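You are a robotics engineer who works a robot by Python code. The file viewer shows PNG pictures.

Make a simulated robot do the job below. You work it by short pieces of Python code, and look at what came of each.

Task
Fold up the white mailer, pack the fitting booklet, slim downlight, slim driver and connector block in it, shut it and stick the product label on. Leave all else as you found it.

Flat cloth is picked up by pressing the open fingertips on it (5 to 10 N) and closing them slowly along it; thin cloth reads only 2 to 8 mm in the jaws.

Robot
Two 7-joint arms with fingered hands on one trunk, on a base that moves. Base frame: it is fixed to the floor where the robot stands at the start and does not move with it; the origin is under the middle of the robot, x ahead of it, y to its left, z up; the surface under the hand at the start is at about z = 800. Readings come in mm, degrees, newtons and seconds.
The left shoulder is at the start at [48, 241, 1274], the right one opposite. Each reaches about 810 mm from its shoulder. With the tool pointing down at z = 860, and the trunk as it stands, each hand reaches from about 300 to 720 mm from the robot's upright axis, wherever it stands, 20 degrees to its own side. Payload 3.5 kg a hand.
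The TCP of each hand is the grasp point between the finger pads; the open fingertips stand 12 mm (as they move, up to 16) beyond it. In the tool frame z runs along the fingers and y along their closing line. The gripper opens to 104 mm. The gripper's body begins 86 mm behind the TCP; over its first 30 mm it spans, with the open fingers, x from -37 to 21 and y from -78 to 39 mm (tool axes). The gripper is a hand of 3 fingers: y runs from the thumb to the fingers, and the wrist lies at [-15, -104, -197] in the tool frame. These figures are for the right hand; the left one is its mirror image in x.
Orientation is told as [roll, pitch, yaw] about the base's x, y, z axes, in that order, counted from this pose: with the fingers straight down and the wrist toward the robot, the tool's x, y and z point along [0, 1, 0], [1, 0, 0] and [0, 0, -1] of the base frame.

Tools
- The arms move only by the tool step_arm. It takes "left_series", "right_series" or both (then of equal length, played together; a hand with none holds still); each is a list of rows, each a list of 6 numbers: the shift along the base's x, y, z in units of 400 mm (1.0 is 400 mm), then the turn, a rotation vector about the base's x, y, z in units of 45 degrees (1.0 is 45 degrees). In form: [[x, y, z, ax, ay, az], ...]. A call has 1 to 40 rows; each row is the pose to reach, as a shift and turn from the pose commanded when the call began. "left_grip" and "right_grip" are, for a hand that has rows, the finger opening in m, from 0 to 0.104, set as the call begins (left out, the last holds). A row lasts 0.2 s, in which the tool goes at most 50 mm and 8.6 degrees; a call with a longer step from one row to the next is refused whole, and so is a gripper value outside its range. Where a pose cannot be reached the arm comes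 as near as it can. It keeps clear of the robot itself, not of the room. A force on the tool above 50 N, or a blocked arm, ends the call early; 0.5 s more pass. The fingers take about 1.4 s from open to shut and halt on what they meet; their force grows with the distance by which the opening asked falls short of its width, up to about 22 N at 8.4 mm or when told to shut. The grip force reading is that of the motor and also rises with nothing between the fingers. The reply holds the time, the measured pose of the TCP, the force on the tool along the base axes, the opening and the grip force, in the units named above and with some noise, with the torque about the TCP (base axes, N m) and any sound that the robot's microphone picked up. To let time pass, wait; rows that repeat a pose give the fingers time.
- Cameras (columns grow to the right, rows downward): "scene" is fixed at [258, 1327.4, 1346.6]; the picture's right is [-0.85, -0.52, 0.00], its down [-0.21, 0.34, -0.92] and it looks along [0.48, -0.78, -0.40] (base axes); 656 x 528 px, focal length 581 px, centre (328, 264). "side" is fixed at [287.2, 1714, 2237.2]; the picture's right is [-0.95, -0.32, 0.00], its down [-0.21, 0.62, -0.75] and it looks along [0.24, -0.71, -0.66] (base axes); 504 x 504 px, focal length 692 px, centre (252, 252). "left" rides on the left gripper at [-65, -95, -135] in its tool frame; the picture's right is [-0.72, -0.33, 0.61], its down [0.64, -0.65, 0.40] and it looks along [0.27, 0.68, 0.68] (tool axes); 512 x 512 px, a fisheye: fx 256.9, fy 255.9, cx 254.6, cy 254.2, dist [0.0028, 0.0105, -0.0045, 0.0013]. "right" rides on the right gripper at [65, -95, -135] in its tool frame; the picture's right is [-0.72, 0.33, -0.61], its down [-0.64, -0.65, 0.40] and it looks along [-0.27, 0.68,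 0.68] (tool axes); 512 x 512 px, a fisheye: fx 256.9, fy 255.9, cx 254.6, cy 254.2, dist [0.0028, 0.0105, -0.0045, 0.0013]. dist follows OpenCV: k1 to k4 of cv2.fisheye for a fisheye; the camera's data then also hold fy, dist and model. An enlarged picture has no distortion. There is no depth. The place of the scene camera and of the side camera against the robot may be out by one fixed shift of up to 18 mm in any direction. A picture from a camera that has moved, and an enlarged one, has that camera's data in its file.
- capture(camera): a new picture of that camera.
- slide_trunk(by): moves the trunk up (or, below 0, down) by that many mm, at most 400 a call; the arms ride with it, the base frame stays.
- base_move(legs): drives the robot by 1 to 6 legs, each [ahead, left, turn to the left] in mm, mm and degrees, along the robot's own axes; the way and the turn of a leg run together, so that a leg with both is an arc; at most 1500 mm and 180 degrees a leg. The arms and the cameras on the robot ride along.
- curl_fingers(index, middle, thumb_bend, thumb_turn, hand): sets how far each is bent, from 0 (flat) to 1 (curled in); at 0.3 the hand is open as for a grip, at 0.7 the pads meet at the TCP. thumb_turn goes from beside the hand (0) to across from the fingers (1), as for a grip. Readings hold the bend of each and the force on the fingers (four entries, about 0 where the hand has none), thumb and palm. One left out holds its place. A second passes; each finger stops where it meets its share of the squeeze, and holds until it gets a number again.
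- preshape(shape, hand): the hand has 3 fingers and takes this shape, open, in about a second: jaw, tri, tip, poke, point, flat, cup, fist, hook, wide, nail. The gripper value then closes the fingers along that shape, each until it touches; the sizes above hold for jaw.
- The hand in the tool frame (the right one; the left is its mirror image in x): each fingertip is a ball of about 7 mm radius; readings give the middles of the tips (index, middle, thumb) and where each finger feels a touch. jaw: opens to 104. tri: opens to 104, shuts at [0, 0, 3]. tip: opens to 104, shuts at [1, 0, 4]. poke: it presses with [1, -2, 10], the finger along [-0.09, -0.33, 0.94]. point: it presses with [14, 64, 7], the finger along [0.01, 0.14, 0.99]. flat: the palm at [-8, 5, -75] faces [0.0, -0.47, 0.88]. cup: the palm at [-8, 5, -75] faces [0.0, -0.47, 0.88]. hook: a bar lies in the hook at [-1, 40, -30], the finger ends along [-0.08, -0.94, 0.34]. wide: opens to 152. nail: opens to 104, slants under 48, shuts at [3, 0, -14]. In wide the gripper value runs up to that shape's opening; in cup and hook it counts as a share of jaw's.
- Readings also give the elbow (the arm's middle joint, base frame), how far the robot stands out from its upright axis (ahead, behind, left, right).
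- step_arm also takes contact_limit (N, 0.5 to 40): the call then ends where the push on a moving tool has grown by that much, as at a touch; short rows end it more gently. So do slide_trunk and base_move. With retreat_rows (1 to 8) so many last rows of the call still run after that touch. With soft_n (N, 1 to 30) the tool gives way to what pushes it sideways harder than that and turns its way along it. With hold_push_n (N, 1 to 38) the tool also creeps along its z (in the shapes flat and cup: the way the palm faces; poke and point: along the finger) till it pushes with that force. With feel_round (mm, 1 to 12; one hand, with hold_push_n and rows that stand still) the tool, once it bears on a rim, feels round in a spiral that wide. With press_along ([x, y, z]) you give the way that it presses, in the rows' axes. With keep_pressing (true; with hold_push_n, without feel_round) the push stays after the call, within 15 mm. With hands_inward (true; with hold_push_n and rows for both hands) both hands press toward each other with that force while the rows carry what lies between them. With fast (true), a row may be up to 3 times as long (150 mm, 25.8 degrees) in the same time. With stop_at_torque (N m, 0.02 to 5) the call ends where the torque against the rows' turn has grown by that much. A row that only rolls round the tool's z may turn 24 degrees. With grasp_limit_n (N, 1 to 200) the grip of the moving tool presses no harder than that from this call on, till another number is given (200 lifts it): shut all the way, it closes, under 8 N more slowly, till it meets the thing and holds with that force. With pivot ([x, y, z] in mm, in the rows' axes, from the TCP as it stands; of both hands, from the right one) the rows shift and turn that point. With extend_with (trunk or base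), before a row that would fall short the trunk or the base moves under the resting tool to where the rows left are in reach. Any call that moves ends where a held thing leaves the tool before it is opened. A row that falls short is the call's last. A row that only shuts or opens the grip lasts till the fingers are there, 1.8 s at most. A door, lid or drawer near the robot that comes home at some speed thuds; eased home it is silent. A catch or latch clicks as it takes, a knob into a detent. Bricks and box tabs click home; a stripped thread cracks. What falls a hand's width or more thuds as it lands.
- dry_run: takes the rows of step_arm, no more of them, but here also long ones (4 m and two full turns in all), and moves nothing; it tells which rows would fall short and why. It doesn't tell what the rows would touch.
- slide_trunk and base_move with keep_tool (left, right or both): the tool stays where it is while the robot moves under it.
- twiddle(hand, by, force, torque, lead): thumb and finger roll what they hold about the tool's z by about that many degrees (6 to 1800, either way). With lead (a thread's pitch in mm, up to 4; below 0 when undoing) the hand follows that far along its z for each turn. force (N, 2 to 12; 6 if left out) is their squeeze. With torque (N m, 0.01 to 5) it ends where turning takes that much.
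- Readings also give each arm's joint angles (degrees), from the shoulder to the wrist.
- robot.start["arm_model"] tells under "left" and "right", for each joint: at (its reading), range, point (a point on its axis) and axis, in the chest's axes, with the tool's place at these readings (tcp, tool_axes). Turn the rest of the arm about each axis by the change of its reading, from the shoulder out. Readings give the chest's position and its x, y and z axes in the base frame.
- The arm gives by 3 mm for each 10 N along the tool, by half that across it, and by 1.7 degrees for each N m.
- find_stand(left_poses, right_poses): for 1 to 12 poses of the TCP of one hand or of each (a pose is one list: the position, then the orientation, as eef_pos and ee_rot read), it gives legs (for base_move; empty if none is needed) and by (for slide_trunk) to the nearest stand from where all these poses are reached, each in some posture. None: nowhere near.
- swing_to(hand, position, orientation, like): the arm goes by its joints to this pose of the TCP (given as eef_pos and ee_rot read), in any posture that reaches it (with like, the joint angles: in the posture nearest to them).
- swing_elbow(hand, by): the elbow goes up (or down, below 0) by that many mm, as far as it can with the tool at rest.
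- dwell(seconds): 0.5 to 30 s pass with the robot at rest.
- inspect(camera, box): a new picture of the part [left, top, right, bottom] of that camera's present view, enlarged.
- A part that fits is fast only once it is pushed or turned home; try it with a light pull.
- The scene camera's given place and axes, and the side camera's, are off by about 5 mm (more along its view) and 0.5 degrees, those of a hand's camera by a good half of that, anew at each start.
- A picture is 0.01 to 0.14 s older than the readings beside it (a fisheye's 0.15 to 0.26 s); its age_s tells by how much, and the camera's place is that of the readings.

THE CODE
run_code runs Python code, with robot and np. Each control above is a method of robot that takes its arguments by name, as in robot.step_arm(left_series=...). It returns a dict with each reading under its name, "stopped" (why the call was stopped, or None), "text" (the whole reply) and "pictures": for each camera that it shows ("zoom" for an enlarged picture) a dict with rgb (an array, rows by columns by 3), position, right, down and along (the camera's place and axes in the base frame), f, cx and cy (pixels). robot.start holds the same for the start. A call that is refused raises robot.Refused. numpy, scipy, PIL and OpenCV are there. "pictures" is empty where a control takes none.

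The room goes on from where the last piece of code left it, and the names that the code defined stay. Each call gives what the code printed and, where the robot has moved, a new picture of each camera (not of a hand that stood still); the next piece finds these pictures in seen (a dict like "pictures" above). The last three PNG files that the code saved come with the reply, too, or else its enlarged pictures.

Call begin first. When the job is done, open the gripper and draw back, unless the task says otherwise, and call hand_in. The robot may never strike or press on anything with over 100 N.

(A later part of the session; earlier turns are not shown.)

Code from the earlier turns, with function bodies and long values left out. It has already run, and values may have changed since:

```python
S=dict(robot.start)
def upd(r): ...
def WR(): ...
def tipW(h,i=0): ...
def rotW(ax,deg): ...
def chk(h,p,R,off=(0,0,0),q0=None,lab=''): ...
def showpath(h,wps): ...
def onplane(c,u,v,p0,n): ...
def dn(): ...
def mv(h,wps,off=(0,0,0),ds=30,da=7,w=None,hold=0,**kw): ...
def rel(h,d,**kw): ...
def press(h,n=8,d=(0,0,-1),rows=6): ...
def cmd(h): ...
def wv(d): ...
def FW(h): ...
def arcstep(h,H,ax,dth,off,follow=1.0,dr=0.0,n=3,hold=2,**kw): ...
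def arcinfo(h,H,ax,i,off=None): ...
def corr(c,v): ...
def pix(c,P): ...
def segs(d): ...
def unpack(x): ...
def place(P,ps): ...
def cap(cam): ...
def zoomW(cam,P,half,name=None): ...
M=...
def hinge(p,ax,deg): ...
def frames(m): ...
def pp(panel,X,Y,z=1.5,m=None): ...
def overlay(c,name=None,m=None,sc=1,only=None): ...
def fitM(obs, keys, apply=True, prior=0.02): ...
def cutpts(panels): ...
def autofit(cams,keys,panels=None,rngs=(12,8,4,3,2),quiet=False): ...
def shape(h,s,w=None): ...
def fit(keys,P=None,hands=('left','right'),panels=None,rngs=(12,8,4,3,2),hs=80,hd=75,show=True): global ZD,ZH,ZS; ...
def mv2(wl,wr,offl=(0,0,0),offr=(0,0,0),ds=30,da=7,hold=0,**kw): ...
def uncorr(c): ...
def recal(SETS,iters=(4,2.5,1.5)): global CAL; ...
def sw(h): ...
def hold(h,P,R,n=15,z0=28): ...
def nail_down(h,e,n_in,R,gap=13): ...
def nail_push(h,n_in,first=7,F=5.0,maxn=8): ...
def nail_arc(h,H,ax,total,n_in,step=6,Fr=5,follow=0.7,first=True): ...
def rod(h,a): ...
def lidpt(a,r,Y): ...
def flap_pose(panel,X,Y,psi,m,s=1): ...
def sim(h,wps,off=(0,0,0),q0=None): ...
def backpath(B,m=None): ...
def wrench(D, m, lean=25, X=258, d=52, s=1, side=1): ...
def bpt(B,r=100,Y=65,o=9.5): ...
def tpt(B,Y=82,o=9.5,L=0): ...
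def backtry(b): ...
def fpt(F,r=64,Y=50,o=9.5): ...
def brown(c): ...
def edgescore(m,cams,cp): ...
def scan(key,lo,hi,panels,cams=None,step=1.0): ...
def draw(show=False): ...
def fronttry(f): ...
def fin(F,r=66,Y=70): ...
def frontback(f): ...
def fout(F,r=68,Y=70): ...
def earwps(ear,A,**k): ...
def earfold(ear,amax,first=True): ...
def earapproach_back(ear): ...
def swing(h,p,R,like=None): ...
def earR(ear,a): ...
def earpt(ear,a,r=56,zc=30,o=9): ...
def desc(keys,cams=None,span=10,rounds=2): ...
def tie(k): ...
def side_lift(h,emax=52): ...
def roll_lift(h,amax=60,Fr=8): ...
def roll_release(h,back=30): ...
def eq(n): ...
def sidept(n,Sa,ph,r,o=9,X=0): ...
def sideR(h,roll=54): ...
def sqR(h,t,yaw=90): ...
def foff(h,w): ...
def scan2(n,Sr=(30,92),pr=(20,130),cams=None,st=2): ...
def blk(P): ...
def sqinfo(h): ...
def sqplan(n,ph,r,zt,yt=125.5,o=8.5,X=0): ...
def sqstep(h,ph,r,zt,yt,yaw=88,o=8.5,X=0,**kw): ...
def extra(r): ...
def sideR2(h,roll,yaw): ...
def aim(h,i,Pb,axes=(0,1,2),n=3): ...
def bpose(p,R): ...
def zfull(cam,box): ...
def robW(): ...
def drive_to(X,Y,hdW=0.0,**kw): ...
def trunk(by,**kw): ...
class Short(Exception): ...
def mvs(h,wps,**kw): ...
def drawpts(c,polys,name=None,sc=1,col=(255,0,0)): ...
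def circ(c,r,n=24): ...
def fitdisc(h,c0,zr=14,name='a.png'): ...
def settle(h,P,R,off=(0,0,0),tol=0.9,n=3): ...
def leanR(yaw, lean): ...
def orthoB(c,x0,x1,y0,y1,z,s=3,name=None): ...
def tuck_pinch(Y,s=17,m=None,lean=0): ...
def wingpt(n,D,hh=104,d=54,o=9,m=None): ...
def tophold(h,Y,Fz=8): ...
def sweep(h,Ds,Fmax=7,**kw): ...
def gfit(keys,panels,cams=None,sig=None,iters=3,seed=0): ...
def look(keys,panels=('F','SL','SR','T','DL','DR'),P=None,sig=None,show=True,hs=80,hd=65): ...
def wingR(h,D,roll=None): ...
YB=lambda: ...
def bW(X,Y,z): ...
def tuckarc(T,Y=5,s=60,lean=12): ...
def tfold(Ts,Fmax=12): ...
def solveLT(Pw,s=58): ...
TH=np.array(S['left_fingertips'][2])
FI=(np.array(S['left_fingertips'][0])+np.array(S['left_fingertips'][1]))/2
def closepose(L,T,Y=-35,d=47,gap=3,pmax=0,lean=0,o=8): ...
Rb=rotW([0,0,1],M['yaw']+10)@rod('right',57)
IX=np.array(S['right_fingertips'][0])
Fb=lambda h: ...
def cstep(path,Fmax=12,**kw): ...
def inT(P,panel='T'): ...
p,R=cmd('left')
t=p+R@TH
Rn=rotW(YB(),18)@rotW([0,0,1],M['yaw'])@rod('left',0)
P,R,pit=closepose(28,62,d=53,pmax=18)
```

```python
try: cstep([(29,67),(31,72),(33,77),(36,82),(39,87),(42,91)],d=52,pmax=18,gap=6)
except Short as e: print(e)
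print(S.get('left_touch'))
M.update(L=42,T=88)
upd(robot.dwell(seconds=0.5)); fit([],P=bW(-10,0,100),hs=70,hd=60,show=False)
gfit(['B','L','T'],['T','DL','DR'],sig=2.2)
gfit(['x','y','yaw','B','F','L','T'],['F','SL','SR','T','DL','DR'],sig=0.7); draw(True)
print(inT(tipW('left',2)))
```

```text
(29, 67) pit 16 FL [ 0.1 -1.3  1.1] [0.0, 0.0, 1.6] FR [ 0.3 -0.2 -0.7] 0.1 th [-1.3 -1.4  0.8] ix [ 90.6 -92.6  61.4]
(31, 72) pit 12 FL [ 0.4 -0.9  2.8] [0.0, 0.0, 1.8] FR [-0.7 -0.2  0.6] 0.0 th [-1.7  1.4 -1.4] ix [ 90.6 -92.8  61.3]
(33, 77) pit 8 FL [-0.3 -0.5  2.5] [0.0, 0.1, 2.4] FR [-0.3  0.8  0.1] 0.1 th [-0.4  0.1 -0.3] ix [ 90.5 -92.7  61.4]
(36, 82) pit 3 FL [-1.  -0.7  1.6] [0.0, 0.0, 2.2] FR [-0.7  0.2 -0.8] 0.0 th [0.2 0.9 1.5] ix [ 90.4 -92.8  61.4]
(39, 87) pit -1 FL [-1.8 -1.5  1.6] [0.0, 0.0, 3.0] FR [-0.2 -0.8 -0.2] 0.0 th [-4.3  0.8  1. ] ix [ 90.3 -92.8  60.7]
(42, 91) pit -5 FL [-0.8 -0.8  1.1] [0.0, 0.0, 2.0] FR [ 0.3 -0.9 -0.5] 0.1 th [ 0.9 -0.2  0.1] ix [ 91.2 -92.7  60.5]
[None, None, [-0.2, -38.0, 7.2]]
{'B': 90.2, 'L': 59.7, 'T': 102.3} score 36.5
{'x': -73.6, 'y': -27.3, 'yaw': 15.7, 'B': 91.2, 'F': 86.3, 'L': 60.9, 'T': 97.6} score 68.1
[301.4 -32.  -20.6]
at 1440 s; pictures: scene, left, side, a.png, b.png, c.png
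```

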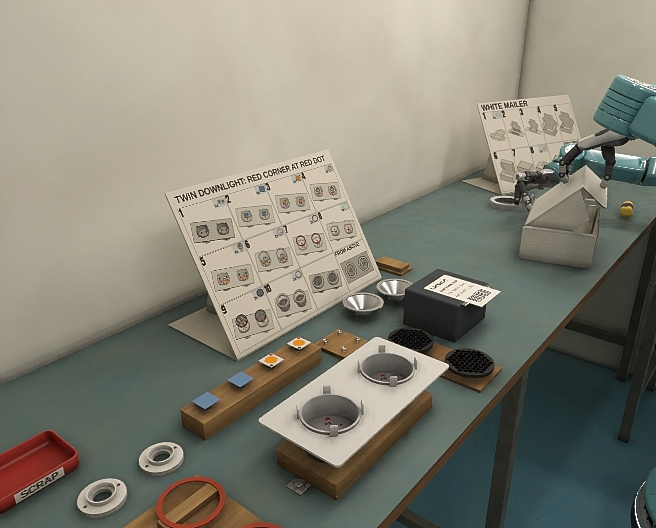

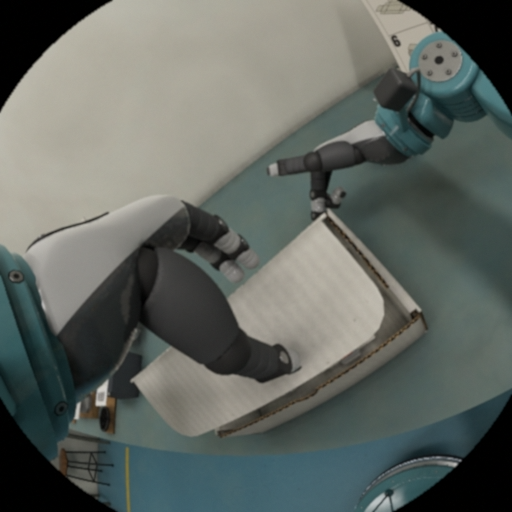

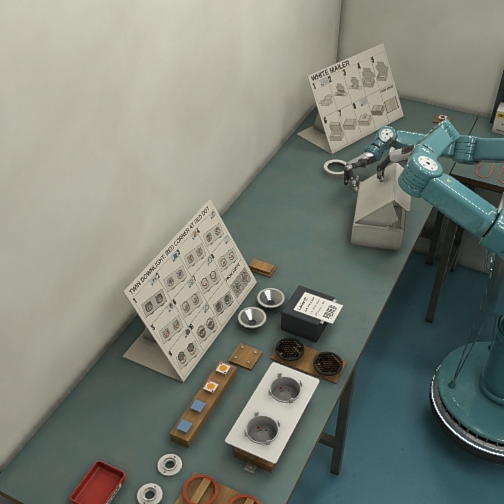

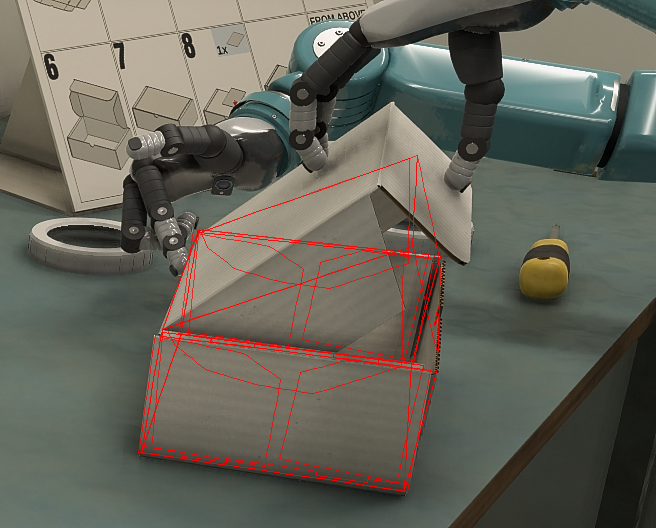

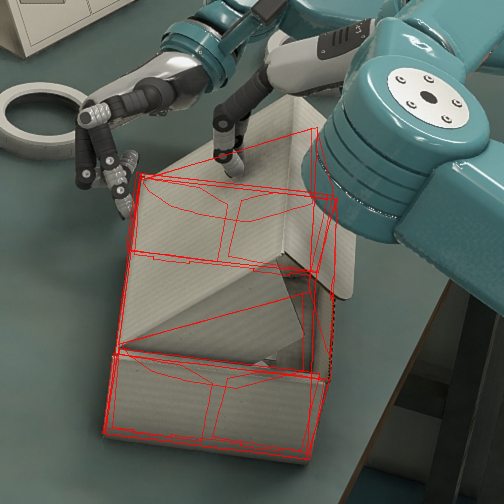

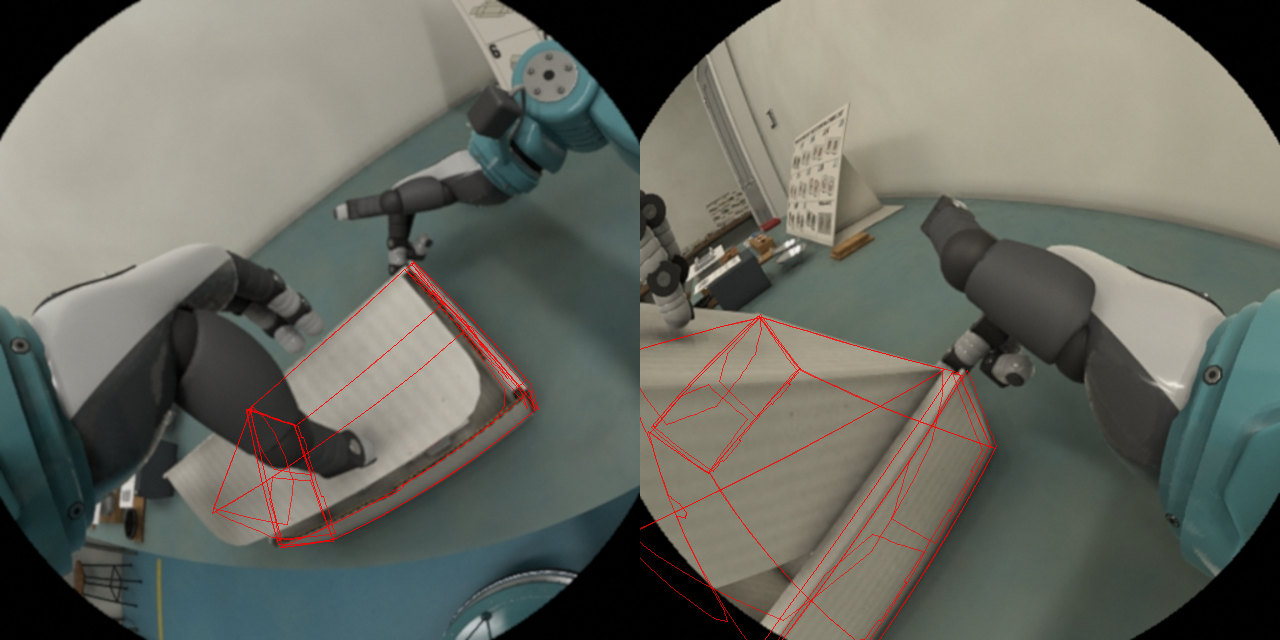

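```python
from scipy.optimize import least_squares as ls
def cornerfit(obs,keys=('L','T')):
    def f(x):
        m=dict(M,**dict(zip(keys,x))); return np.concatenate([pix(c,pp(pn,X,Y,0.5,m)[None])[0]-np.array(uv) for c,pn,X,Y,uv in obs])
    r=ls(f,[M[k] for k in keys]); M.update({k:float(v) for k,v in zip(keys,r.x)}); print(dict(zip(keys,r.x.round(1))),r.fun.round(0))
M.update(L=44,T=84)
cornerfit([(ZS,'T',301,104,(379,185)),(ZS,'T',301,-104,(392,101)),(ZS,'T',372,92,(467,264)),(ZD,'T',301,104,(283,253)),(ZD,'T',372,92,(350,298))])
gfit(['x','y','yaw','B','F','L','T'],['F','SL','SR','T','DL','DR'],sig=0.6); draw(True)
print(inT(tipW('left',2)), [inT(tipW('left',i),'L') for i in (0,1)])
def tipinfo():
    t=blk(pp('T',374,0,0)); w=blk(pp('F',-154,50,3)); h=blk(pp('L',154,0,1.5)); print('tuck tip',t.round(1),'front top inner',w.round(1),'r tip',np.linalg.norm((t-h)[[0,2]]).round(1),'r wall',np.linalg.norm((w-h)[[0,2]]).round(1),'alpha',round(180-M['B']-M['L'],1))
tipinfo()
```

```text
{'L': np.float64(45.2), 'T': np.float64(83.5)} [ 0.  0. -4.  2.  0.  2.  1. -4.  1.  0.]
{'x': -75.5, 'y': -22.4, 'yaw': 15.9, 'B': 90.8, 'F': 86.8, 'L': 45.7, 'T': 81.8} score 60.6
[351.5 -37.   -6.3] [array([259. , -45. , -12.1]), array([259. , -27.2, -12.7])]
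tuck tip [-90.   -0.  136.9] front top inner [-78.7  50.   79.7] r tip 174.4 r wall 153.4 alpha 43.5
at 1440 s; pictures: a.png, b.png, c.png
```

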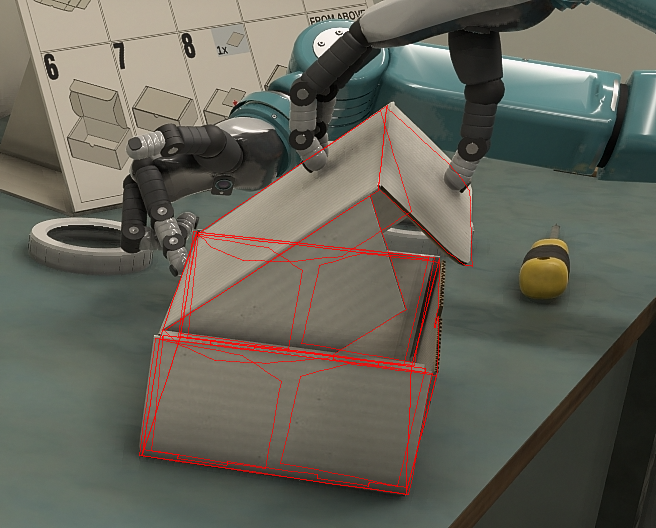

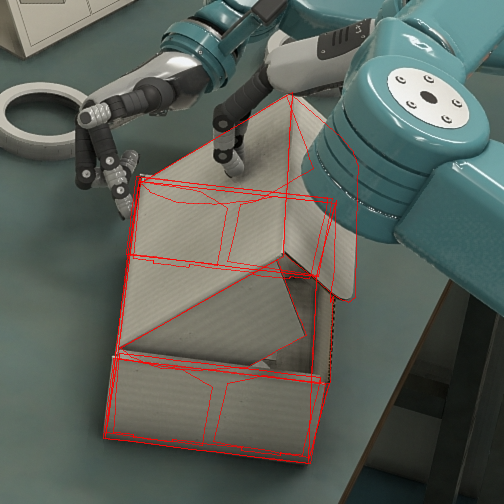

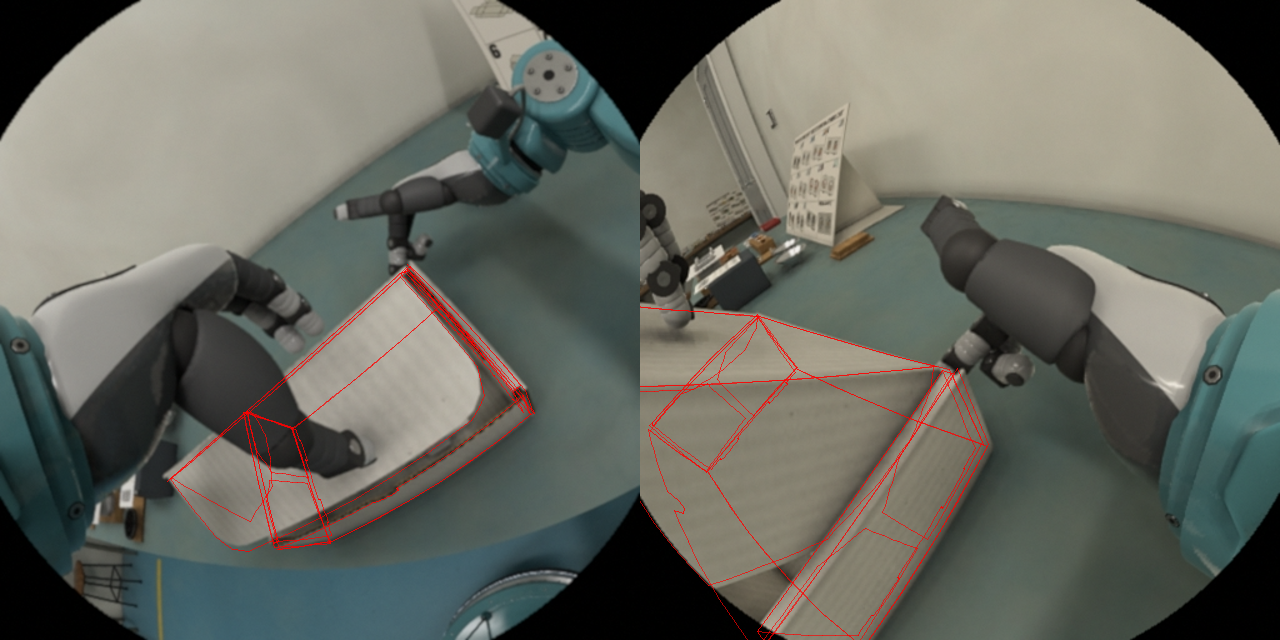

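```python
M.update(x=-74.5,y=-25.5,yaw=15.8,L=45.5,T=82.5)
print(blk(tipW('right',0)))
try: cstep([(46,86),(47,90),(48,94),(49.5,98),(51,102)],d=51,pmax=18,gap=5)
except Short as e: print(e)
print(S.get('left_touch'))
M.update(L=51,T=99)
upd(robot.dwell(seconds=0.5)); fit([],P=bW(-20,0,90),hs=60,hd=55,show=False)
gfit(['x','yaw','B','L','T'],['F','SL','SR','T','DL','DR'],sig=0.9); draw(True)
print(inT(tipW('left',2)), [inT(tipW('left',i),'L') for i in (0,1)]); tipinfo()
```

```text
[ 82.71393863 -94.38957664  60.46616988]
(46, 86) pit -5 FL [-1.1  0.9  2.4] [0.0, 0.1, 2.5] FR [ 0.2 -1.1  0.1] 0.4 th [-2.8  2.  -0.3] ix [ 82.6 -94.4  60.5]
(47, 90) pit -7 FL [-0.8  1.2  1. ] [0.0, 0.1, 2.9] FR [ 1.9  0.3 -0.2] 0.9 th [-1.9  0.7  0.1] ix [ 82.7 -94.4  60.6]
(48, 94) pit -8 FL [-1.3  0.2  1.4] [0.0, 0.0, 2.5] FR [ 1.2 -0.6 -0.3] 1.8 th [-1.1 -0.8  1.1] ix [ 85.  -93.4  59.4]
(49.5, 98) pit -10 FL [-2.4 -1.2  2.4] [0.0, 0.0, 3.0] FR [ 2.2 -1.1 -0.7] 1.9 th [-0.4 -0.8 -0.4] ix [ 85.  -93.4  59.3]
(51, 102) pit -11 FL [-2.1 -0.3  1.9] [0.0, 0.0, 3.2] FR [2.4 0.1 0.1] 1.7 th [-0.9  0.8  0.4] ix [ 85.  -93.4  59.4]
[None, None, [0.4, -39.5, 7.0]]
{'x': -72.0, 'yaw': 14.5, 'B': 91.7, 'L': 51.8, 'T': 97.7} score 63.5
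[348.7 -32.7  -5.3] [array([242.4, -39.5, -12.6]), array([242.9, -21.7, -12.7])]
tuck tip [-81.1   0.  103.9] front top inner [-78.7  50.   79.7] r tip 156.5 r wall 152.2 alpha 36.5
at 1446 s; pictures: scene, left, side, a.png, b.png, c.png
```

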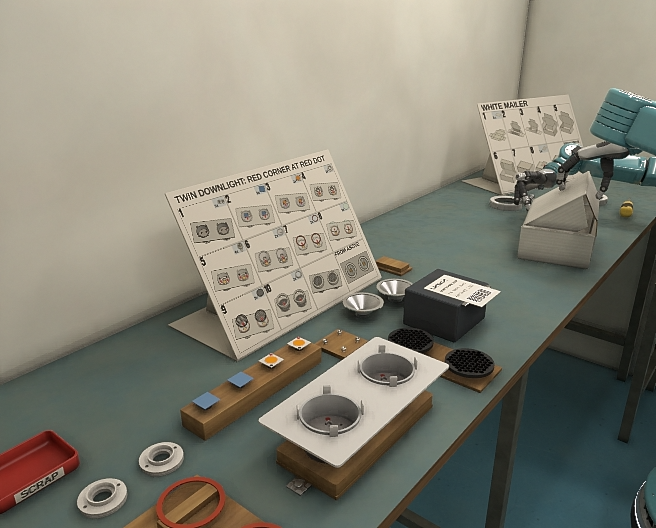

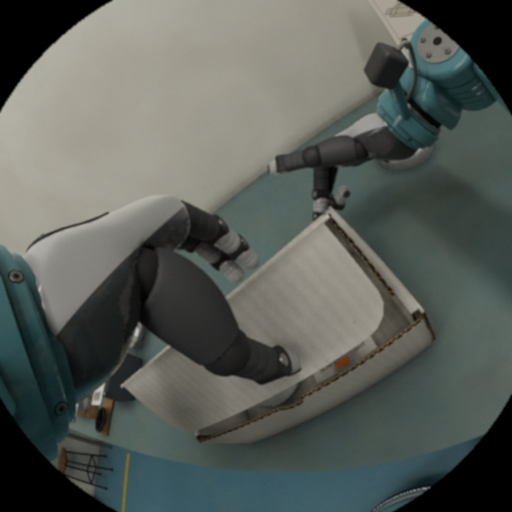

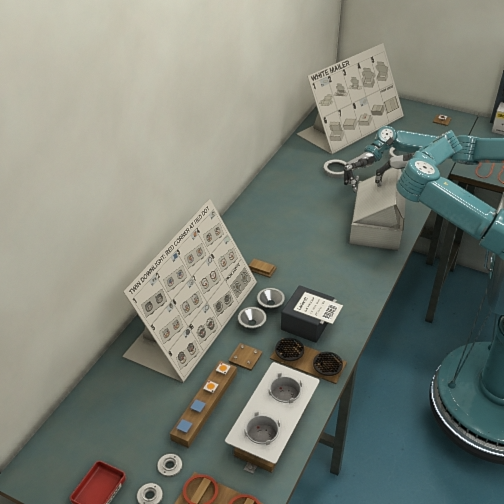

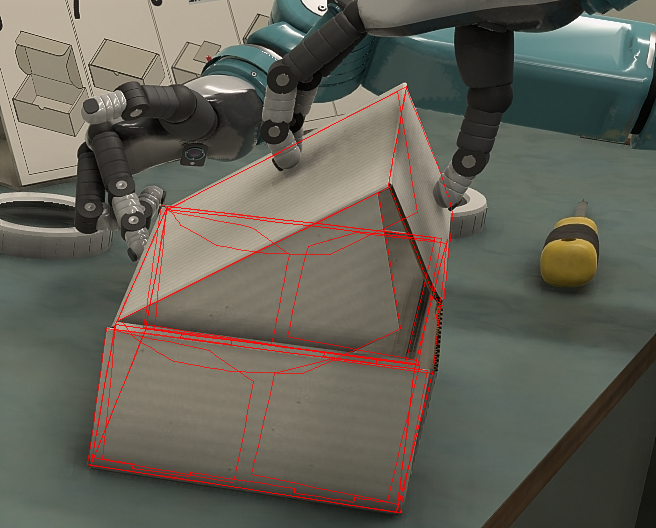

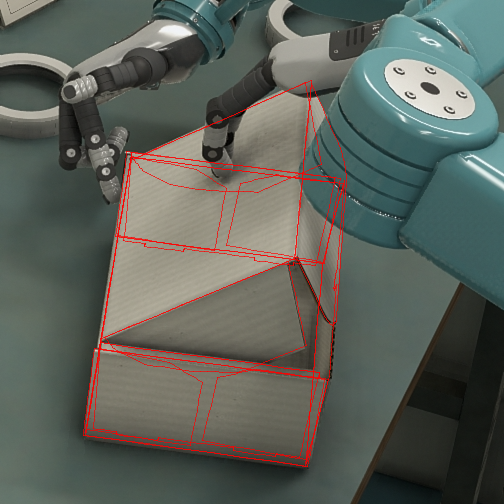

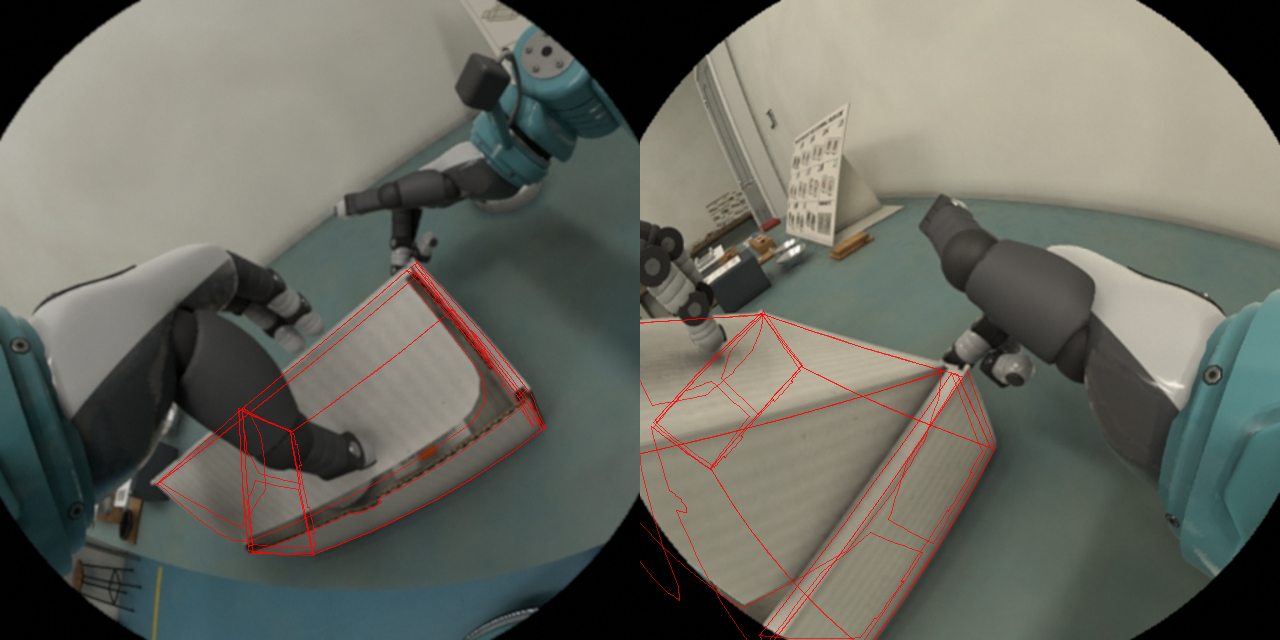

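```python
try: cstep([(53,101),(55,103.5),(56.5,104)],d=49,Y=-34,pmax=18,gap=4,o=7)
except Short as e: print(e)
M.update(L=56.5,T=102)
upd(robot.dwell(seconds=0.5)); fit([],P=bW(-20,0,90),hs=55,hd=50,show=False)
gfit(['x','yaw','B','L','T'],['F','SL','SR','T','DL','DR'],sig=0.8); draw(True)
print(inT(tipW('left',2)), [inT(tipW('left',i),'L') for i in (0,1)]); tipinfo()
z1=zoomW('scene',bW(-70,90,88),22,'a.png'); z2=zoomW('side',bW(-70,90,88),22,'b.png')
```

```text
(53, 101) pit -10 FL [-1.2 -0.9  0.6] [0.3, 0.3, 2.4] FR [ 1.8 -0.2  0.2] 1.6 th [-0.7 -0.6  0.4] ix [ 84.7 -90.9  59.3]
(55, 103.5) pit -12 FL [-2.  -0.8  1.1] [0.0, 0.0, 2.9] FR [ 0.9  0.4 -0.5] 1.7 th [-2.1  0.4  0.2] ix [ 84.7 -90.9  59.4]
(56.5, 104) pit -13 FL [-1.2 -0.8  2. ] [0.0, 0.2, 2.6] FR [ 2.3 -0.7  0.1] 2.0 th [-2.2 -1.2  0.5] ix [ 84.7 -90.9  59.4]
{'x': -71.2, 'yaw': 13.8, 'B': 91.9, 'L': 58.8, 'T': 99.6} score 87.6
[343.9 -35.9  -4.5] [array([237.7, -40.2, -10.9]), array([237. , -22.5, -11.6])]
tuck tip [-81.    0.   83.3] front top inner [-78.7  50.   79.7] r tip 154.3 r wall 151.9 alpha 29.3
at 1450 s; pictures: scene, left, side, c.png, a.png, b.png
```

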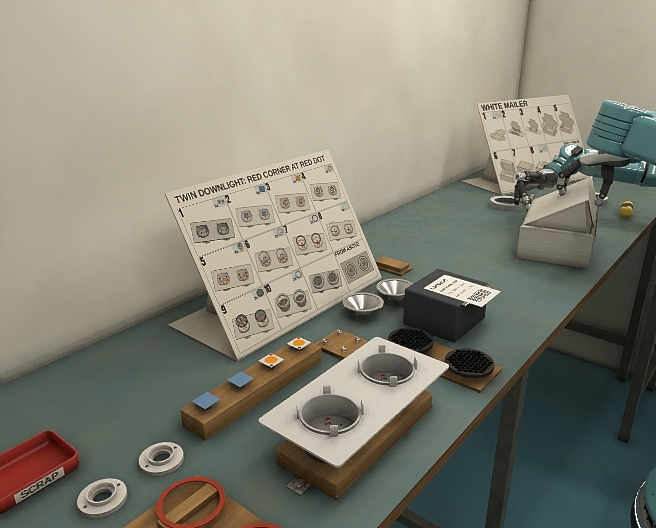

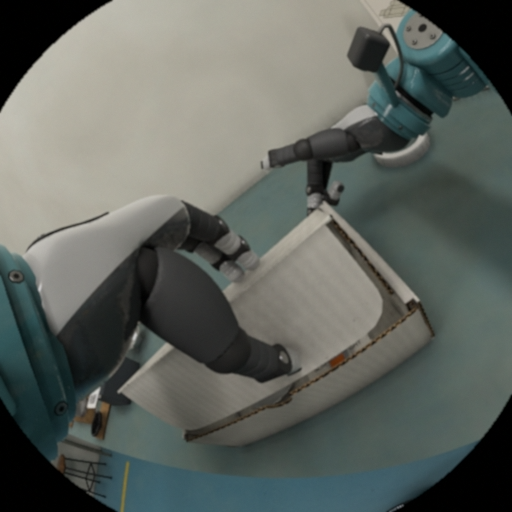

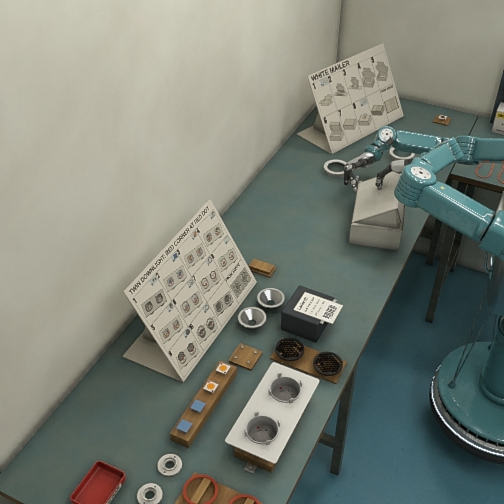

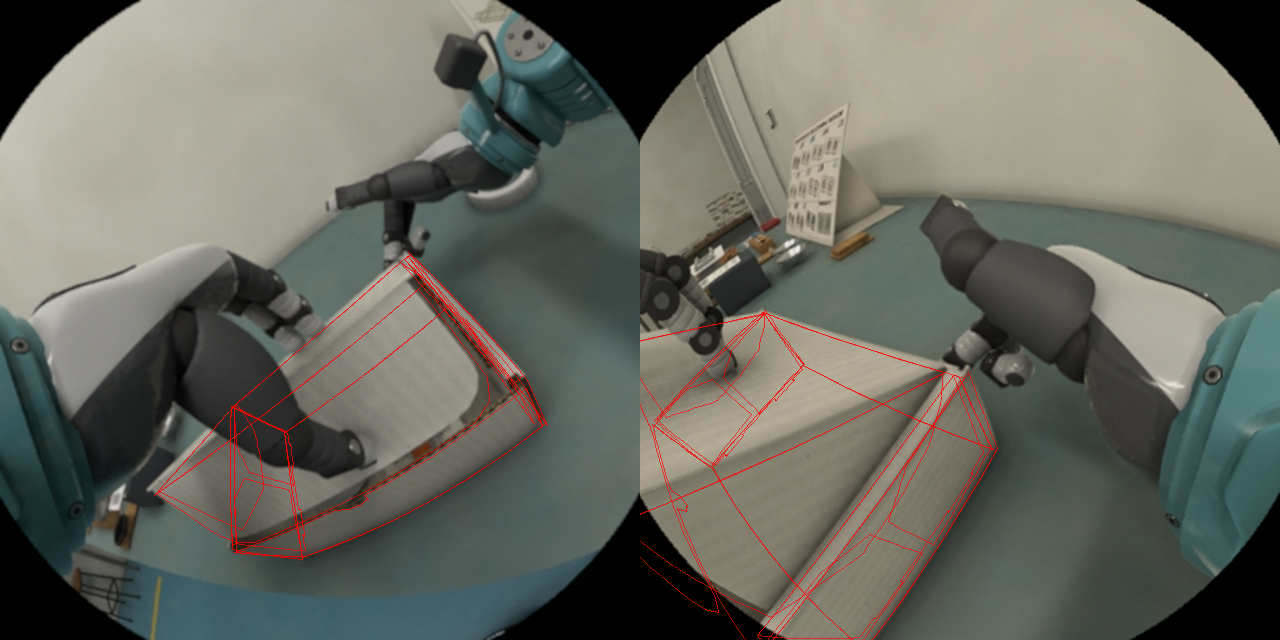

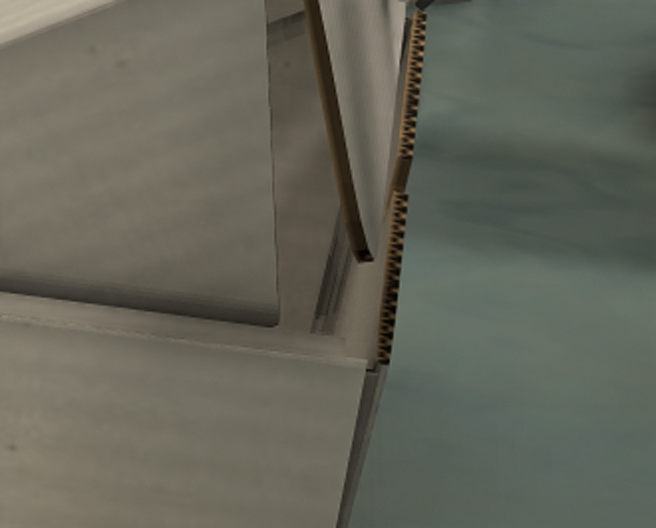

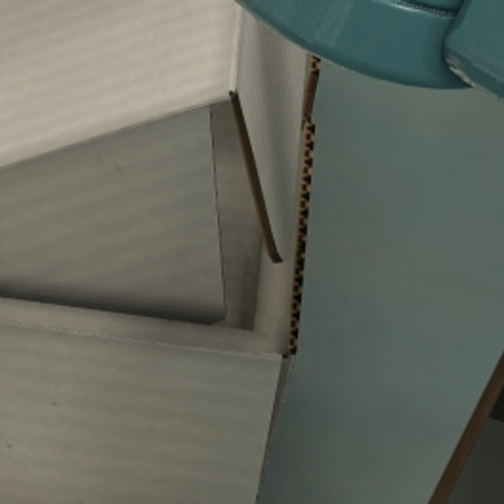

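```python
def hingestep(dth,n=2,h='left'):
    H=pp('L',154,0,1.5)
    r=arcstep(h,H,-YB(),dth,(0,0,0),n=n,hold=2)
    print('FL',Fb('left'),[S['left_finger forces'][i] for i in(0,1,4)],'FR',Fb('right'),S['right_finger forces'][0],'th',blk(tipW('left',2)).round(1),'fi',blk(tipW('left',0)).round(1))
    return r
print(blk(tipW('left',2)).round(1))
for k in range(3): hingestep(2.3)
M.update(L=M['L']+6.5)
upd(robot.dwell(seconds=0.5)); fit([],P=bW(-20,0,90),hs=55,hd=50,show=False)
gfit(['x','yaw','B','L','T'],['F','SL','SR','T','DL','DR'],sig=0.8); draw(True)
print(inT(tipW('left',2)), [inT(tipW('left',i),'L') for i in (0,1)]); tipinfo()
z1=zoomW('scene',bW(-60,60,88),32,'a.png')
```

```text
[-75.1 -35.9 113.2]
FL [-1.7 -0.   2.1] [0.6, 0.2, 2.7] FR [ 1.6 -0.9  0.7] 1.7 th [-77.8 -35.4 105.5] fi [  3.5 -40.1 127.6]
FL [-1.4 -0.6  2.4] [0.5, 0.6, 1.6] FR [0.3 0.2 0.3] 1.7 th [-78.6 -35.  100.1] fi [  1.6 -39.7 125.8]
FL [-1.5  0.1  1.6] [0.6, 0.7, 1.3] FR [ 1.7 -0.4  0. ] 1.5 th [-78.9 -33.8  94.3] fi [  0.8 -40.  122.6]
{'x': -72.3, 'yaw': 13.4, 'B': 91.8, 'L': 65.0, 'T': 98.2} score 103.6
[347.3 -34.6  -3.7] [array([236.2, -40.2,  -9.9]), array([236.9, -23.3,  -9.5])]
tuck tip [-82.1   0.   67.4] front top inner [-78.7  50.   79.7] r tip 156.0 r wall 152.1 alpha 23.2
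at 1454 s; pictures: scene, left, side, b.png, c.png, a.png
```

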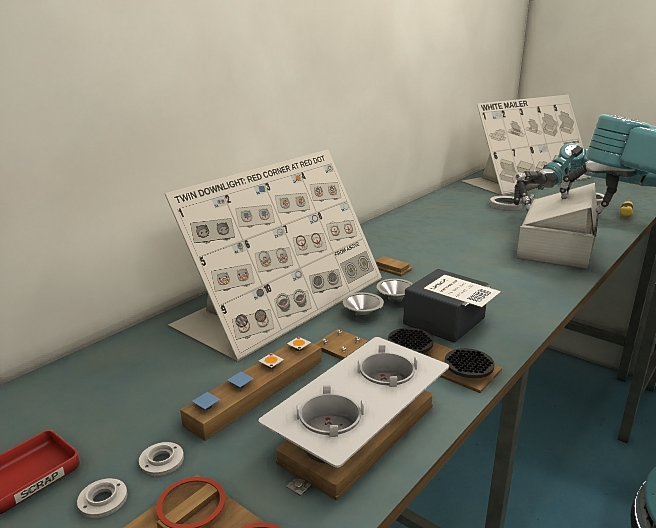

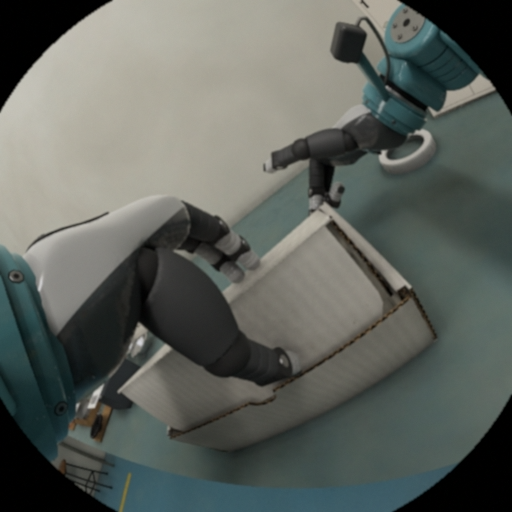

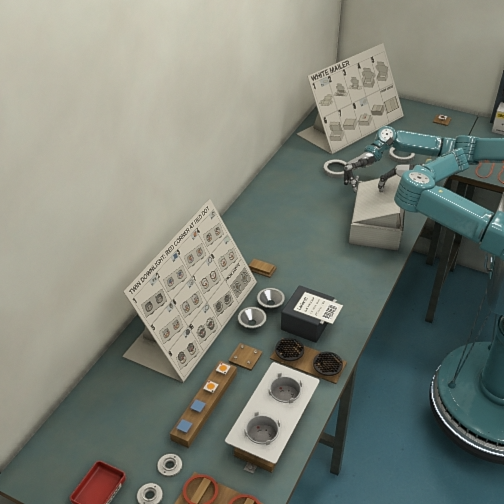

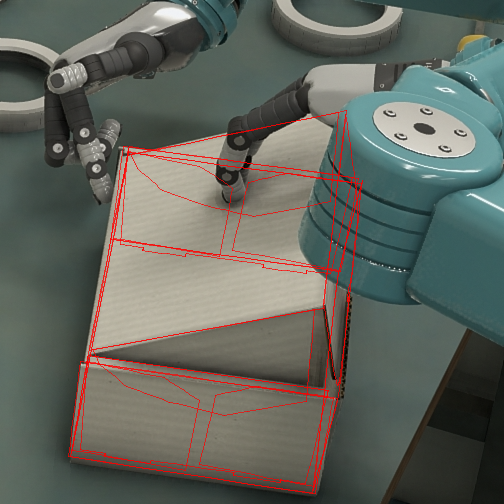

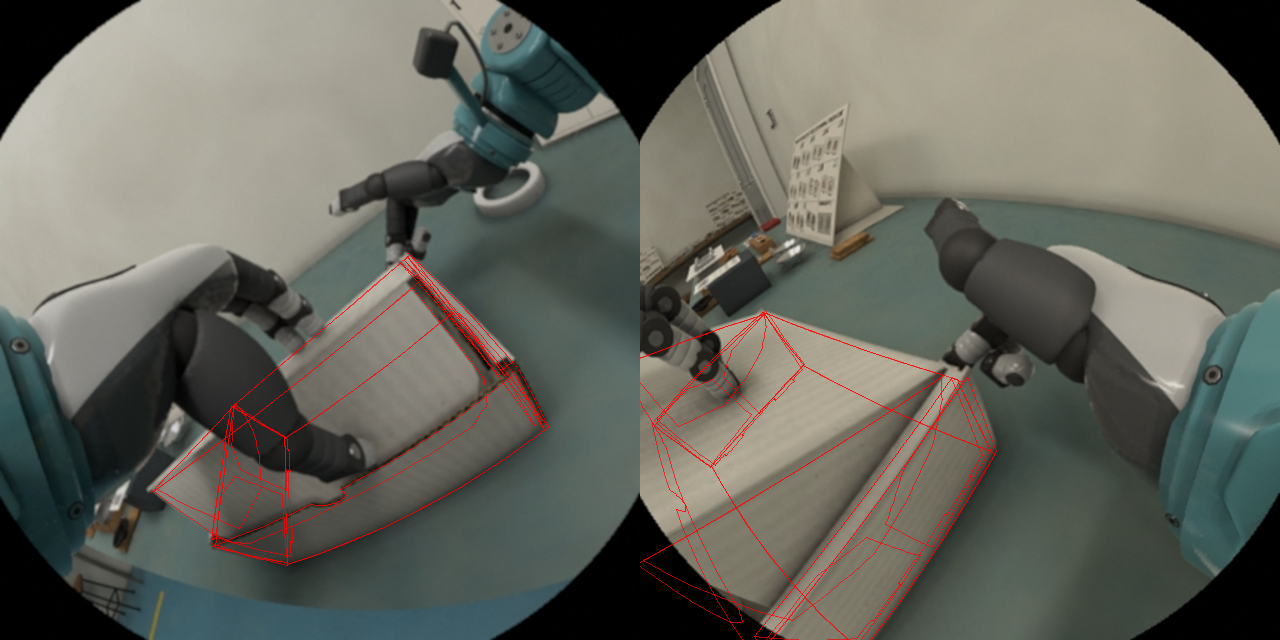

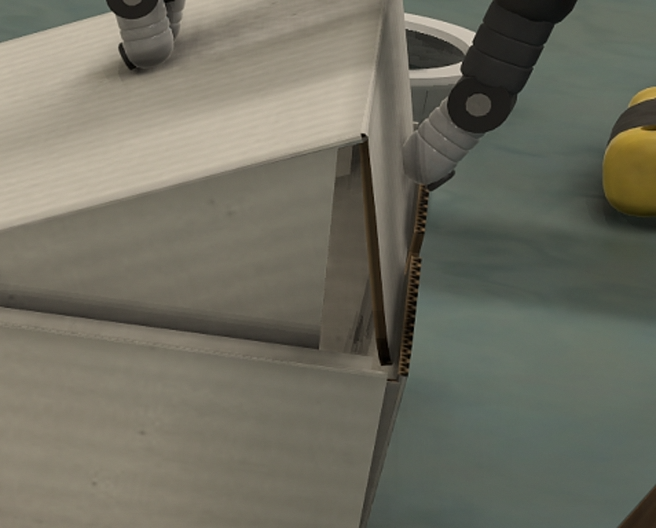

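```python
p,R=cmd('left'); f0=p+R@FI; print(inT(f0,'L'))
def lidpt(al,a,Y=-32,o=9.5): return pp('L',154+a,Y,-o,dict(M,L=180-M['B']-al))
Rl=lambda pit: rotW(YB(),pit)@rotW([0,0,1],M['yaw'])@rod('left',0)
def lstep(path,Fmax=12):
    for al,a,pit in path:
        mvs('left',[(lidpt(al,a),Rl(pit))],off=FI,ds=6,da=4,hold=2)
        print((al,a),'FL',Fb('left'),[S['left_finger forces'][i] for i in(0,1,4)],'FR',S['right_finger forces'][0],'th',blk(tipW('left',2)).round(1),'fi',blk(tipW('left',0)).round(1))
        if np.linalg.norm(FW('left'))>Fmax: raise Short('force')
try: lstep([(22,83,-10),(20.5,83,2),(17,90,6),(13,100,6),(9,110,6),(5,118,6)])
except Short as e: print(e)
M.update(L=180-M['B']-5,T=90)
upd(robot.dwell(seconds=0.5)); fit([],P=bW(-10,0,70),hs=55,hd=50,show=False)
gfit(['x','yaw','B','F','L'],['F','SL','SR','DL','DR'],sig=0.8); draw(True)
z1=zoomW('scene',bW(-20,60,80),40,'a.png')
```

```text
[234.5 -31.5 -12.4]
STOP: stopped in row 4 (left hand): the held thing left the tool; the commanded pose is now the measured one
stopped in row 4 (left hand): the held thing left the tool; the commanded pose is now the measured one
{'x': -74.7, 'yaw': 13.5, 'B': 91.2, 'F': 86.0, 'L': 80.4} score 57.7
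at 1456 s; pictures: scene, left, side, b.png, c.png, a.png
```

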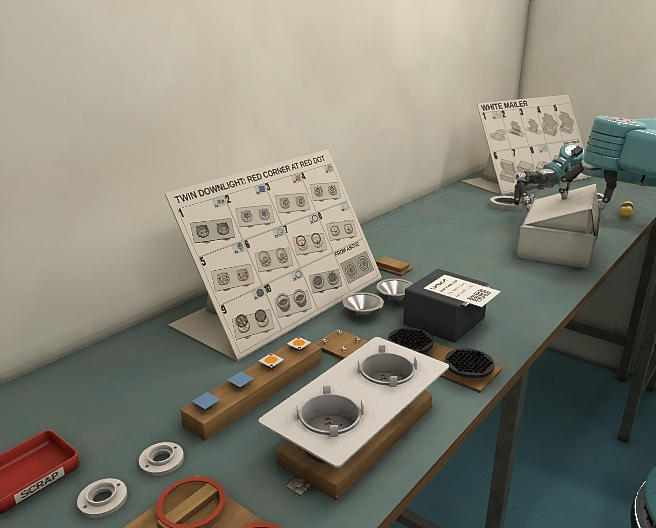

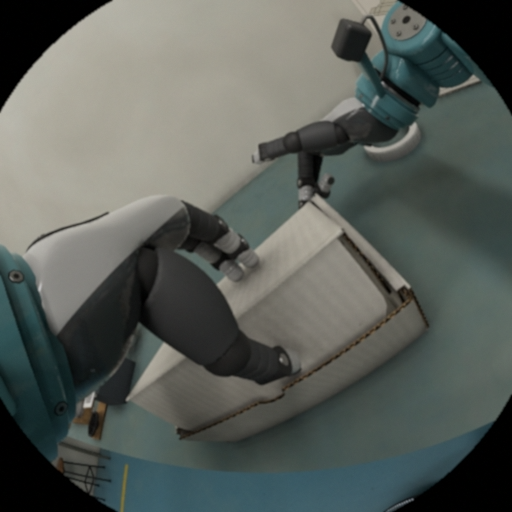

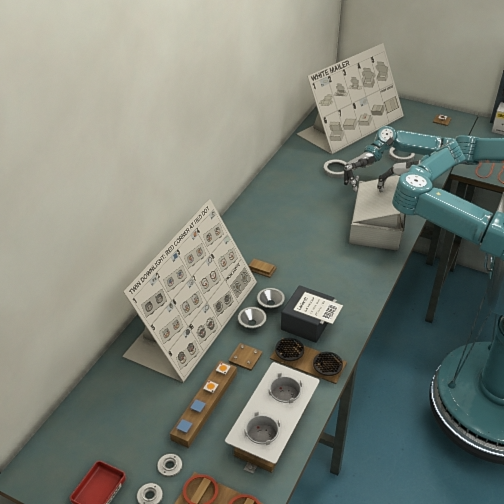

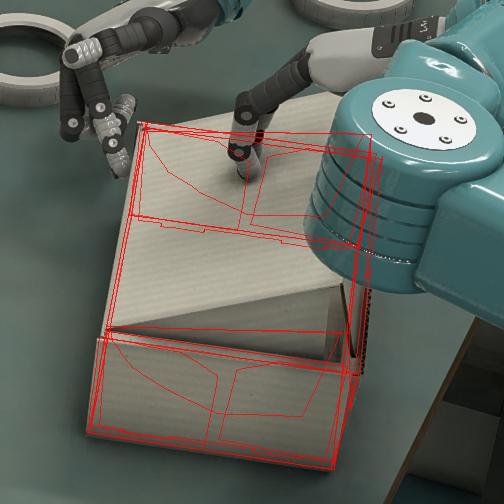

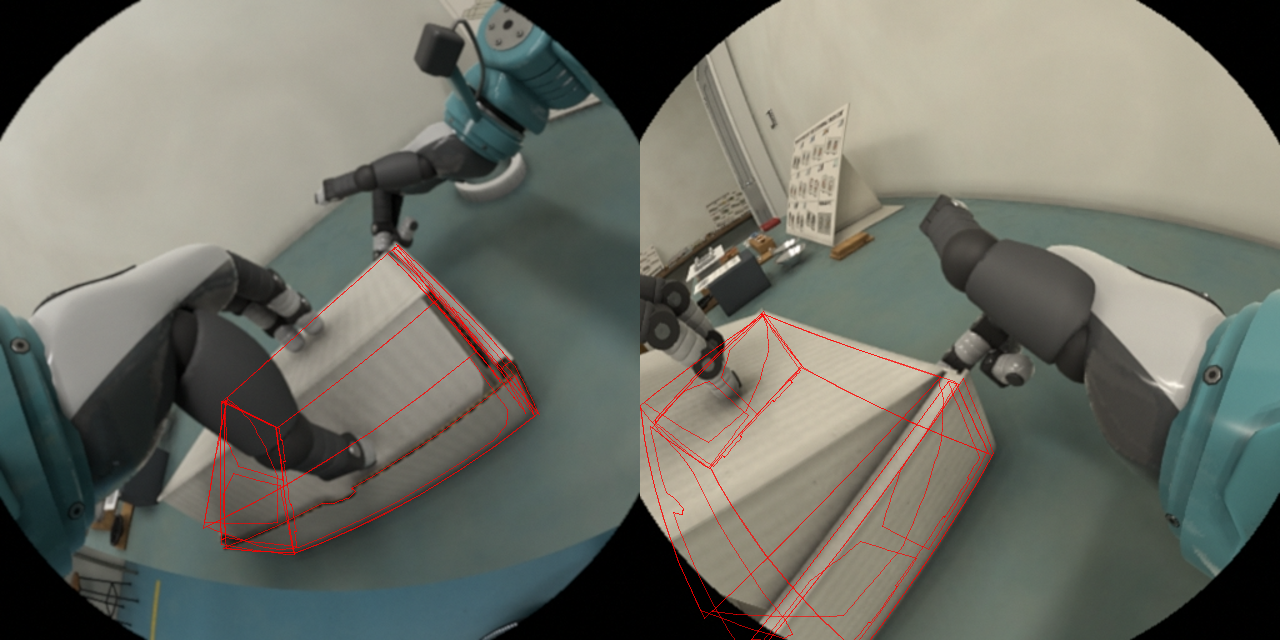

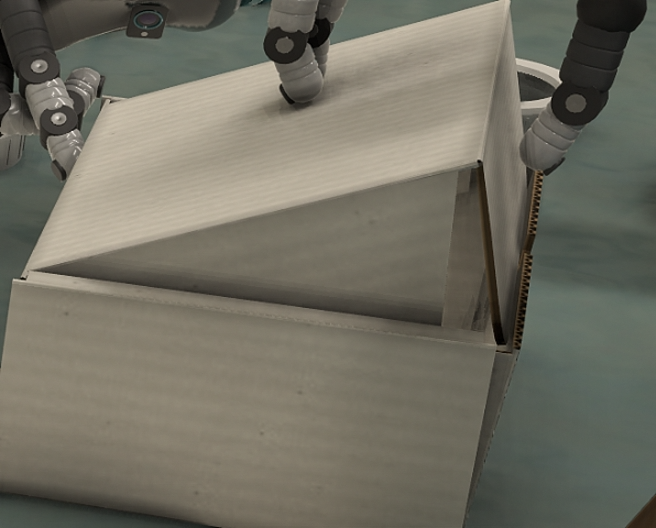

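```python
M.update(x=-73.5,B=91.3,L=65.5,T=98)
try: lstep([(20.5,83,2),(17,90,6),(13,100,6),(9,110,6),(5,118,6)])
except Short as e: print(e)
M.update(L=180-M['B']-5,T=90)
upd(robot.dwell(seconds=0.5)); fit([],P=bW(-10,0,70),hs=55,hd=50,show=False)
gfit(['x','yaw','B','F','L'],['F','SL','SR','DL','DR'],sig=0.8); draw(True)
z1=zoomW('scene',bW(-20,60,80),40,'a.png')
```

```text
(20.5, 83) FL [2.8 0.1 2.9] [0.1, 3.5, 0.1] FR 0.1 th [-85.4 -33.8 124.1] fi [ -0.9 -40.2 121.3]
(17, 90) FL [0.2 0.3 2. ] [0.0, 2.2, 0.0] FR 0.1 th [-94.8 -35.  124.9] fi [-10.6 -41.5 116.3]
(13, 100) FL [1.  0.1 3. ] [0.0, 2.9, 0.0] FR 0.0 th [-105.9  -33.8  122.8] fi [-21.7 -40.3 114.3]
(9, 110) FL [ 1.2 -0.2  2.5] [0.0, 2.2, 0.0] FR 0.1 th [-116.7  -35.2  118.5] fi [-32.5 -41.8 110. ]
(5, 118) FL [-1.  -0.1  0.3] [0.0, 0.0, 0.0] FR 0.0 th [-127.7  -34.2  110.7] fi [-43.5 -40.8 101.9]
{'x': -85.3, 'yaw': 11.4, 'B': 92.4, 'F': 85.0, 'L': 82.3} score 64.2
at 1463 s; pictures: scene, left, side, b.png, c.png, a.png
```

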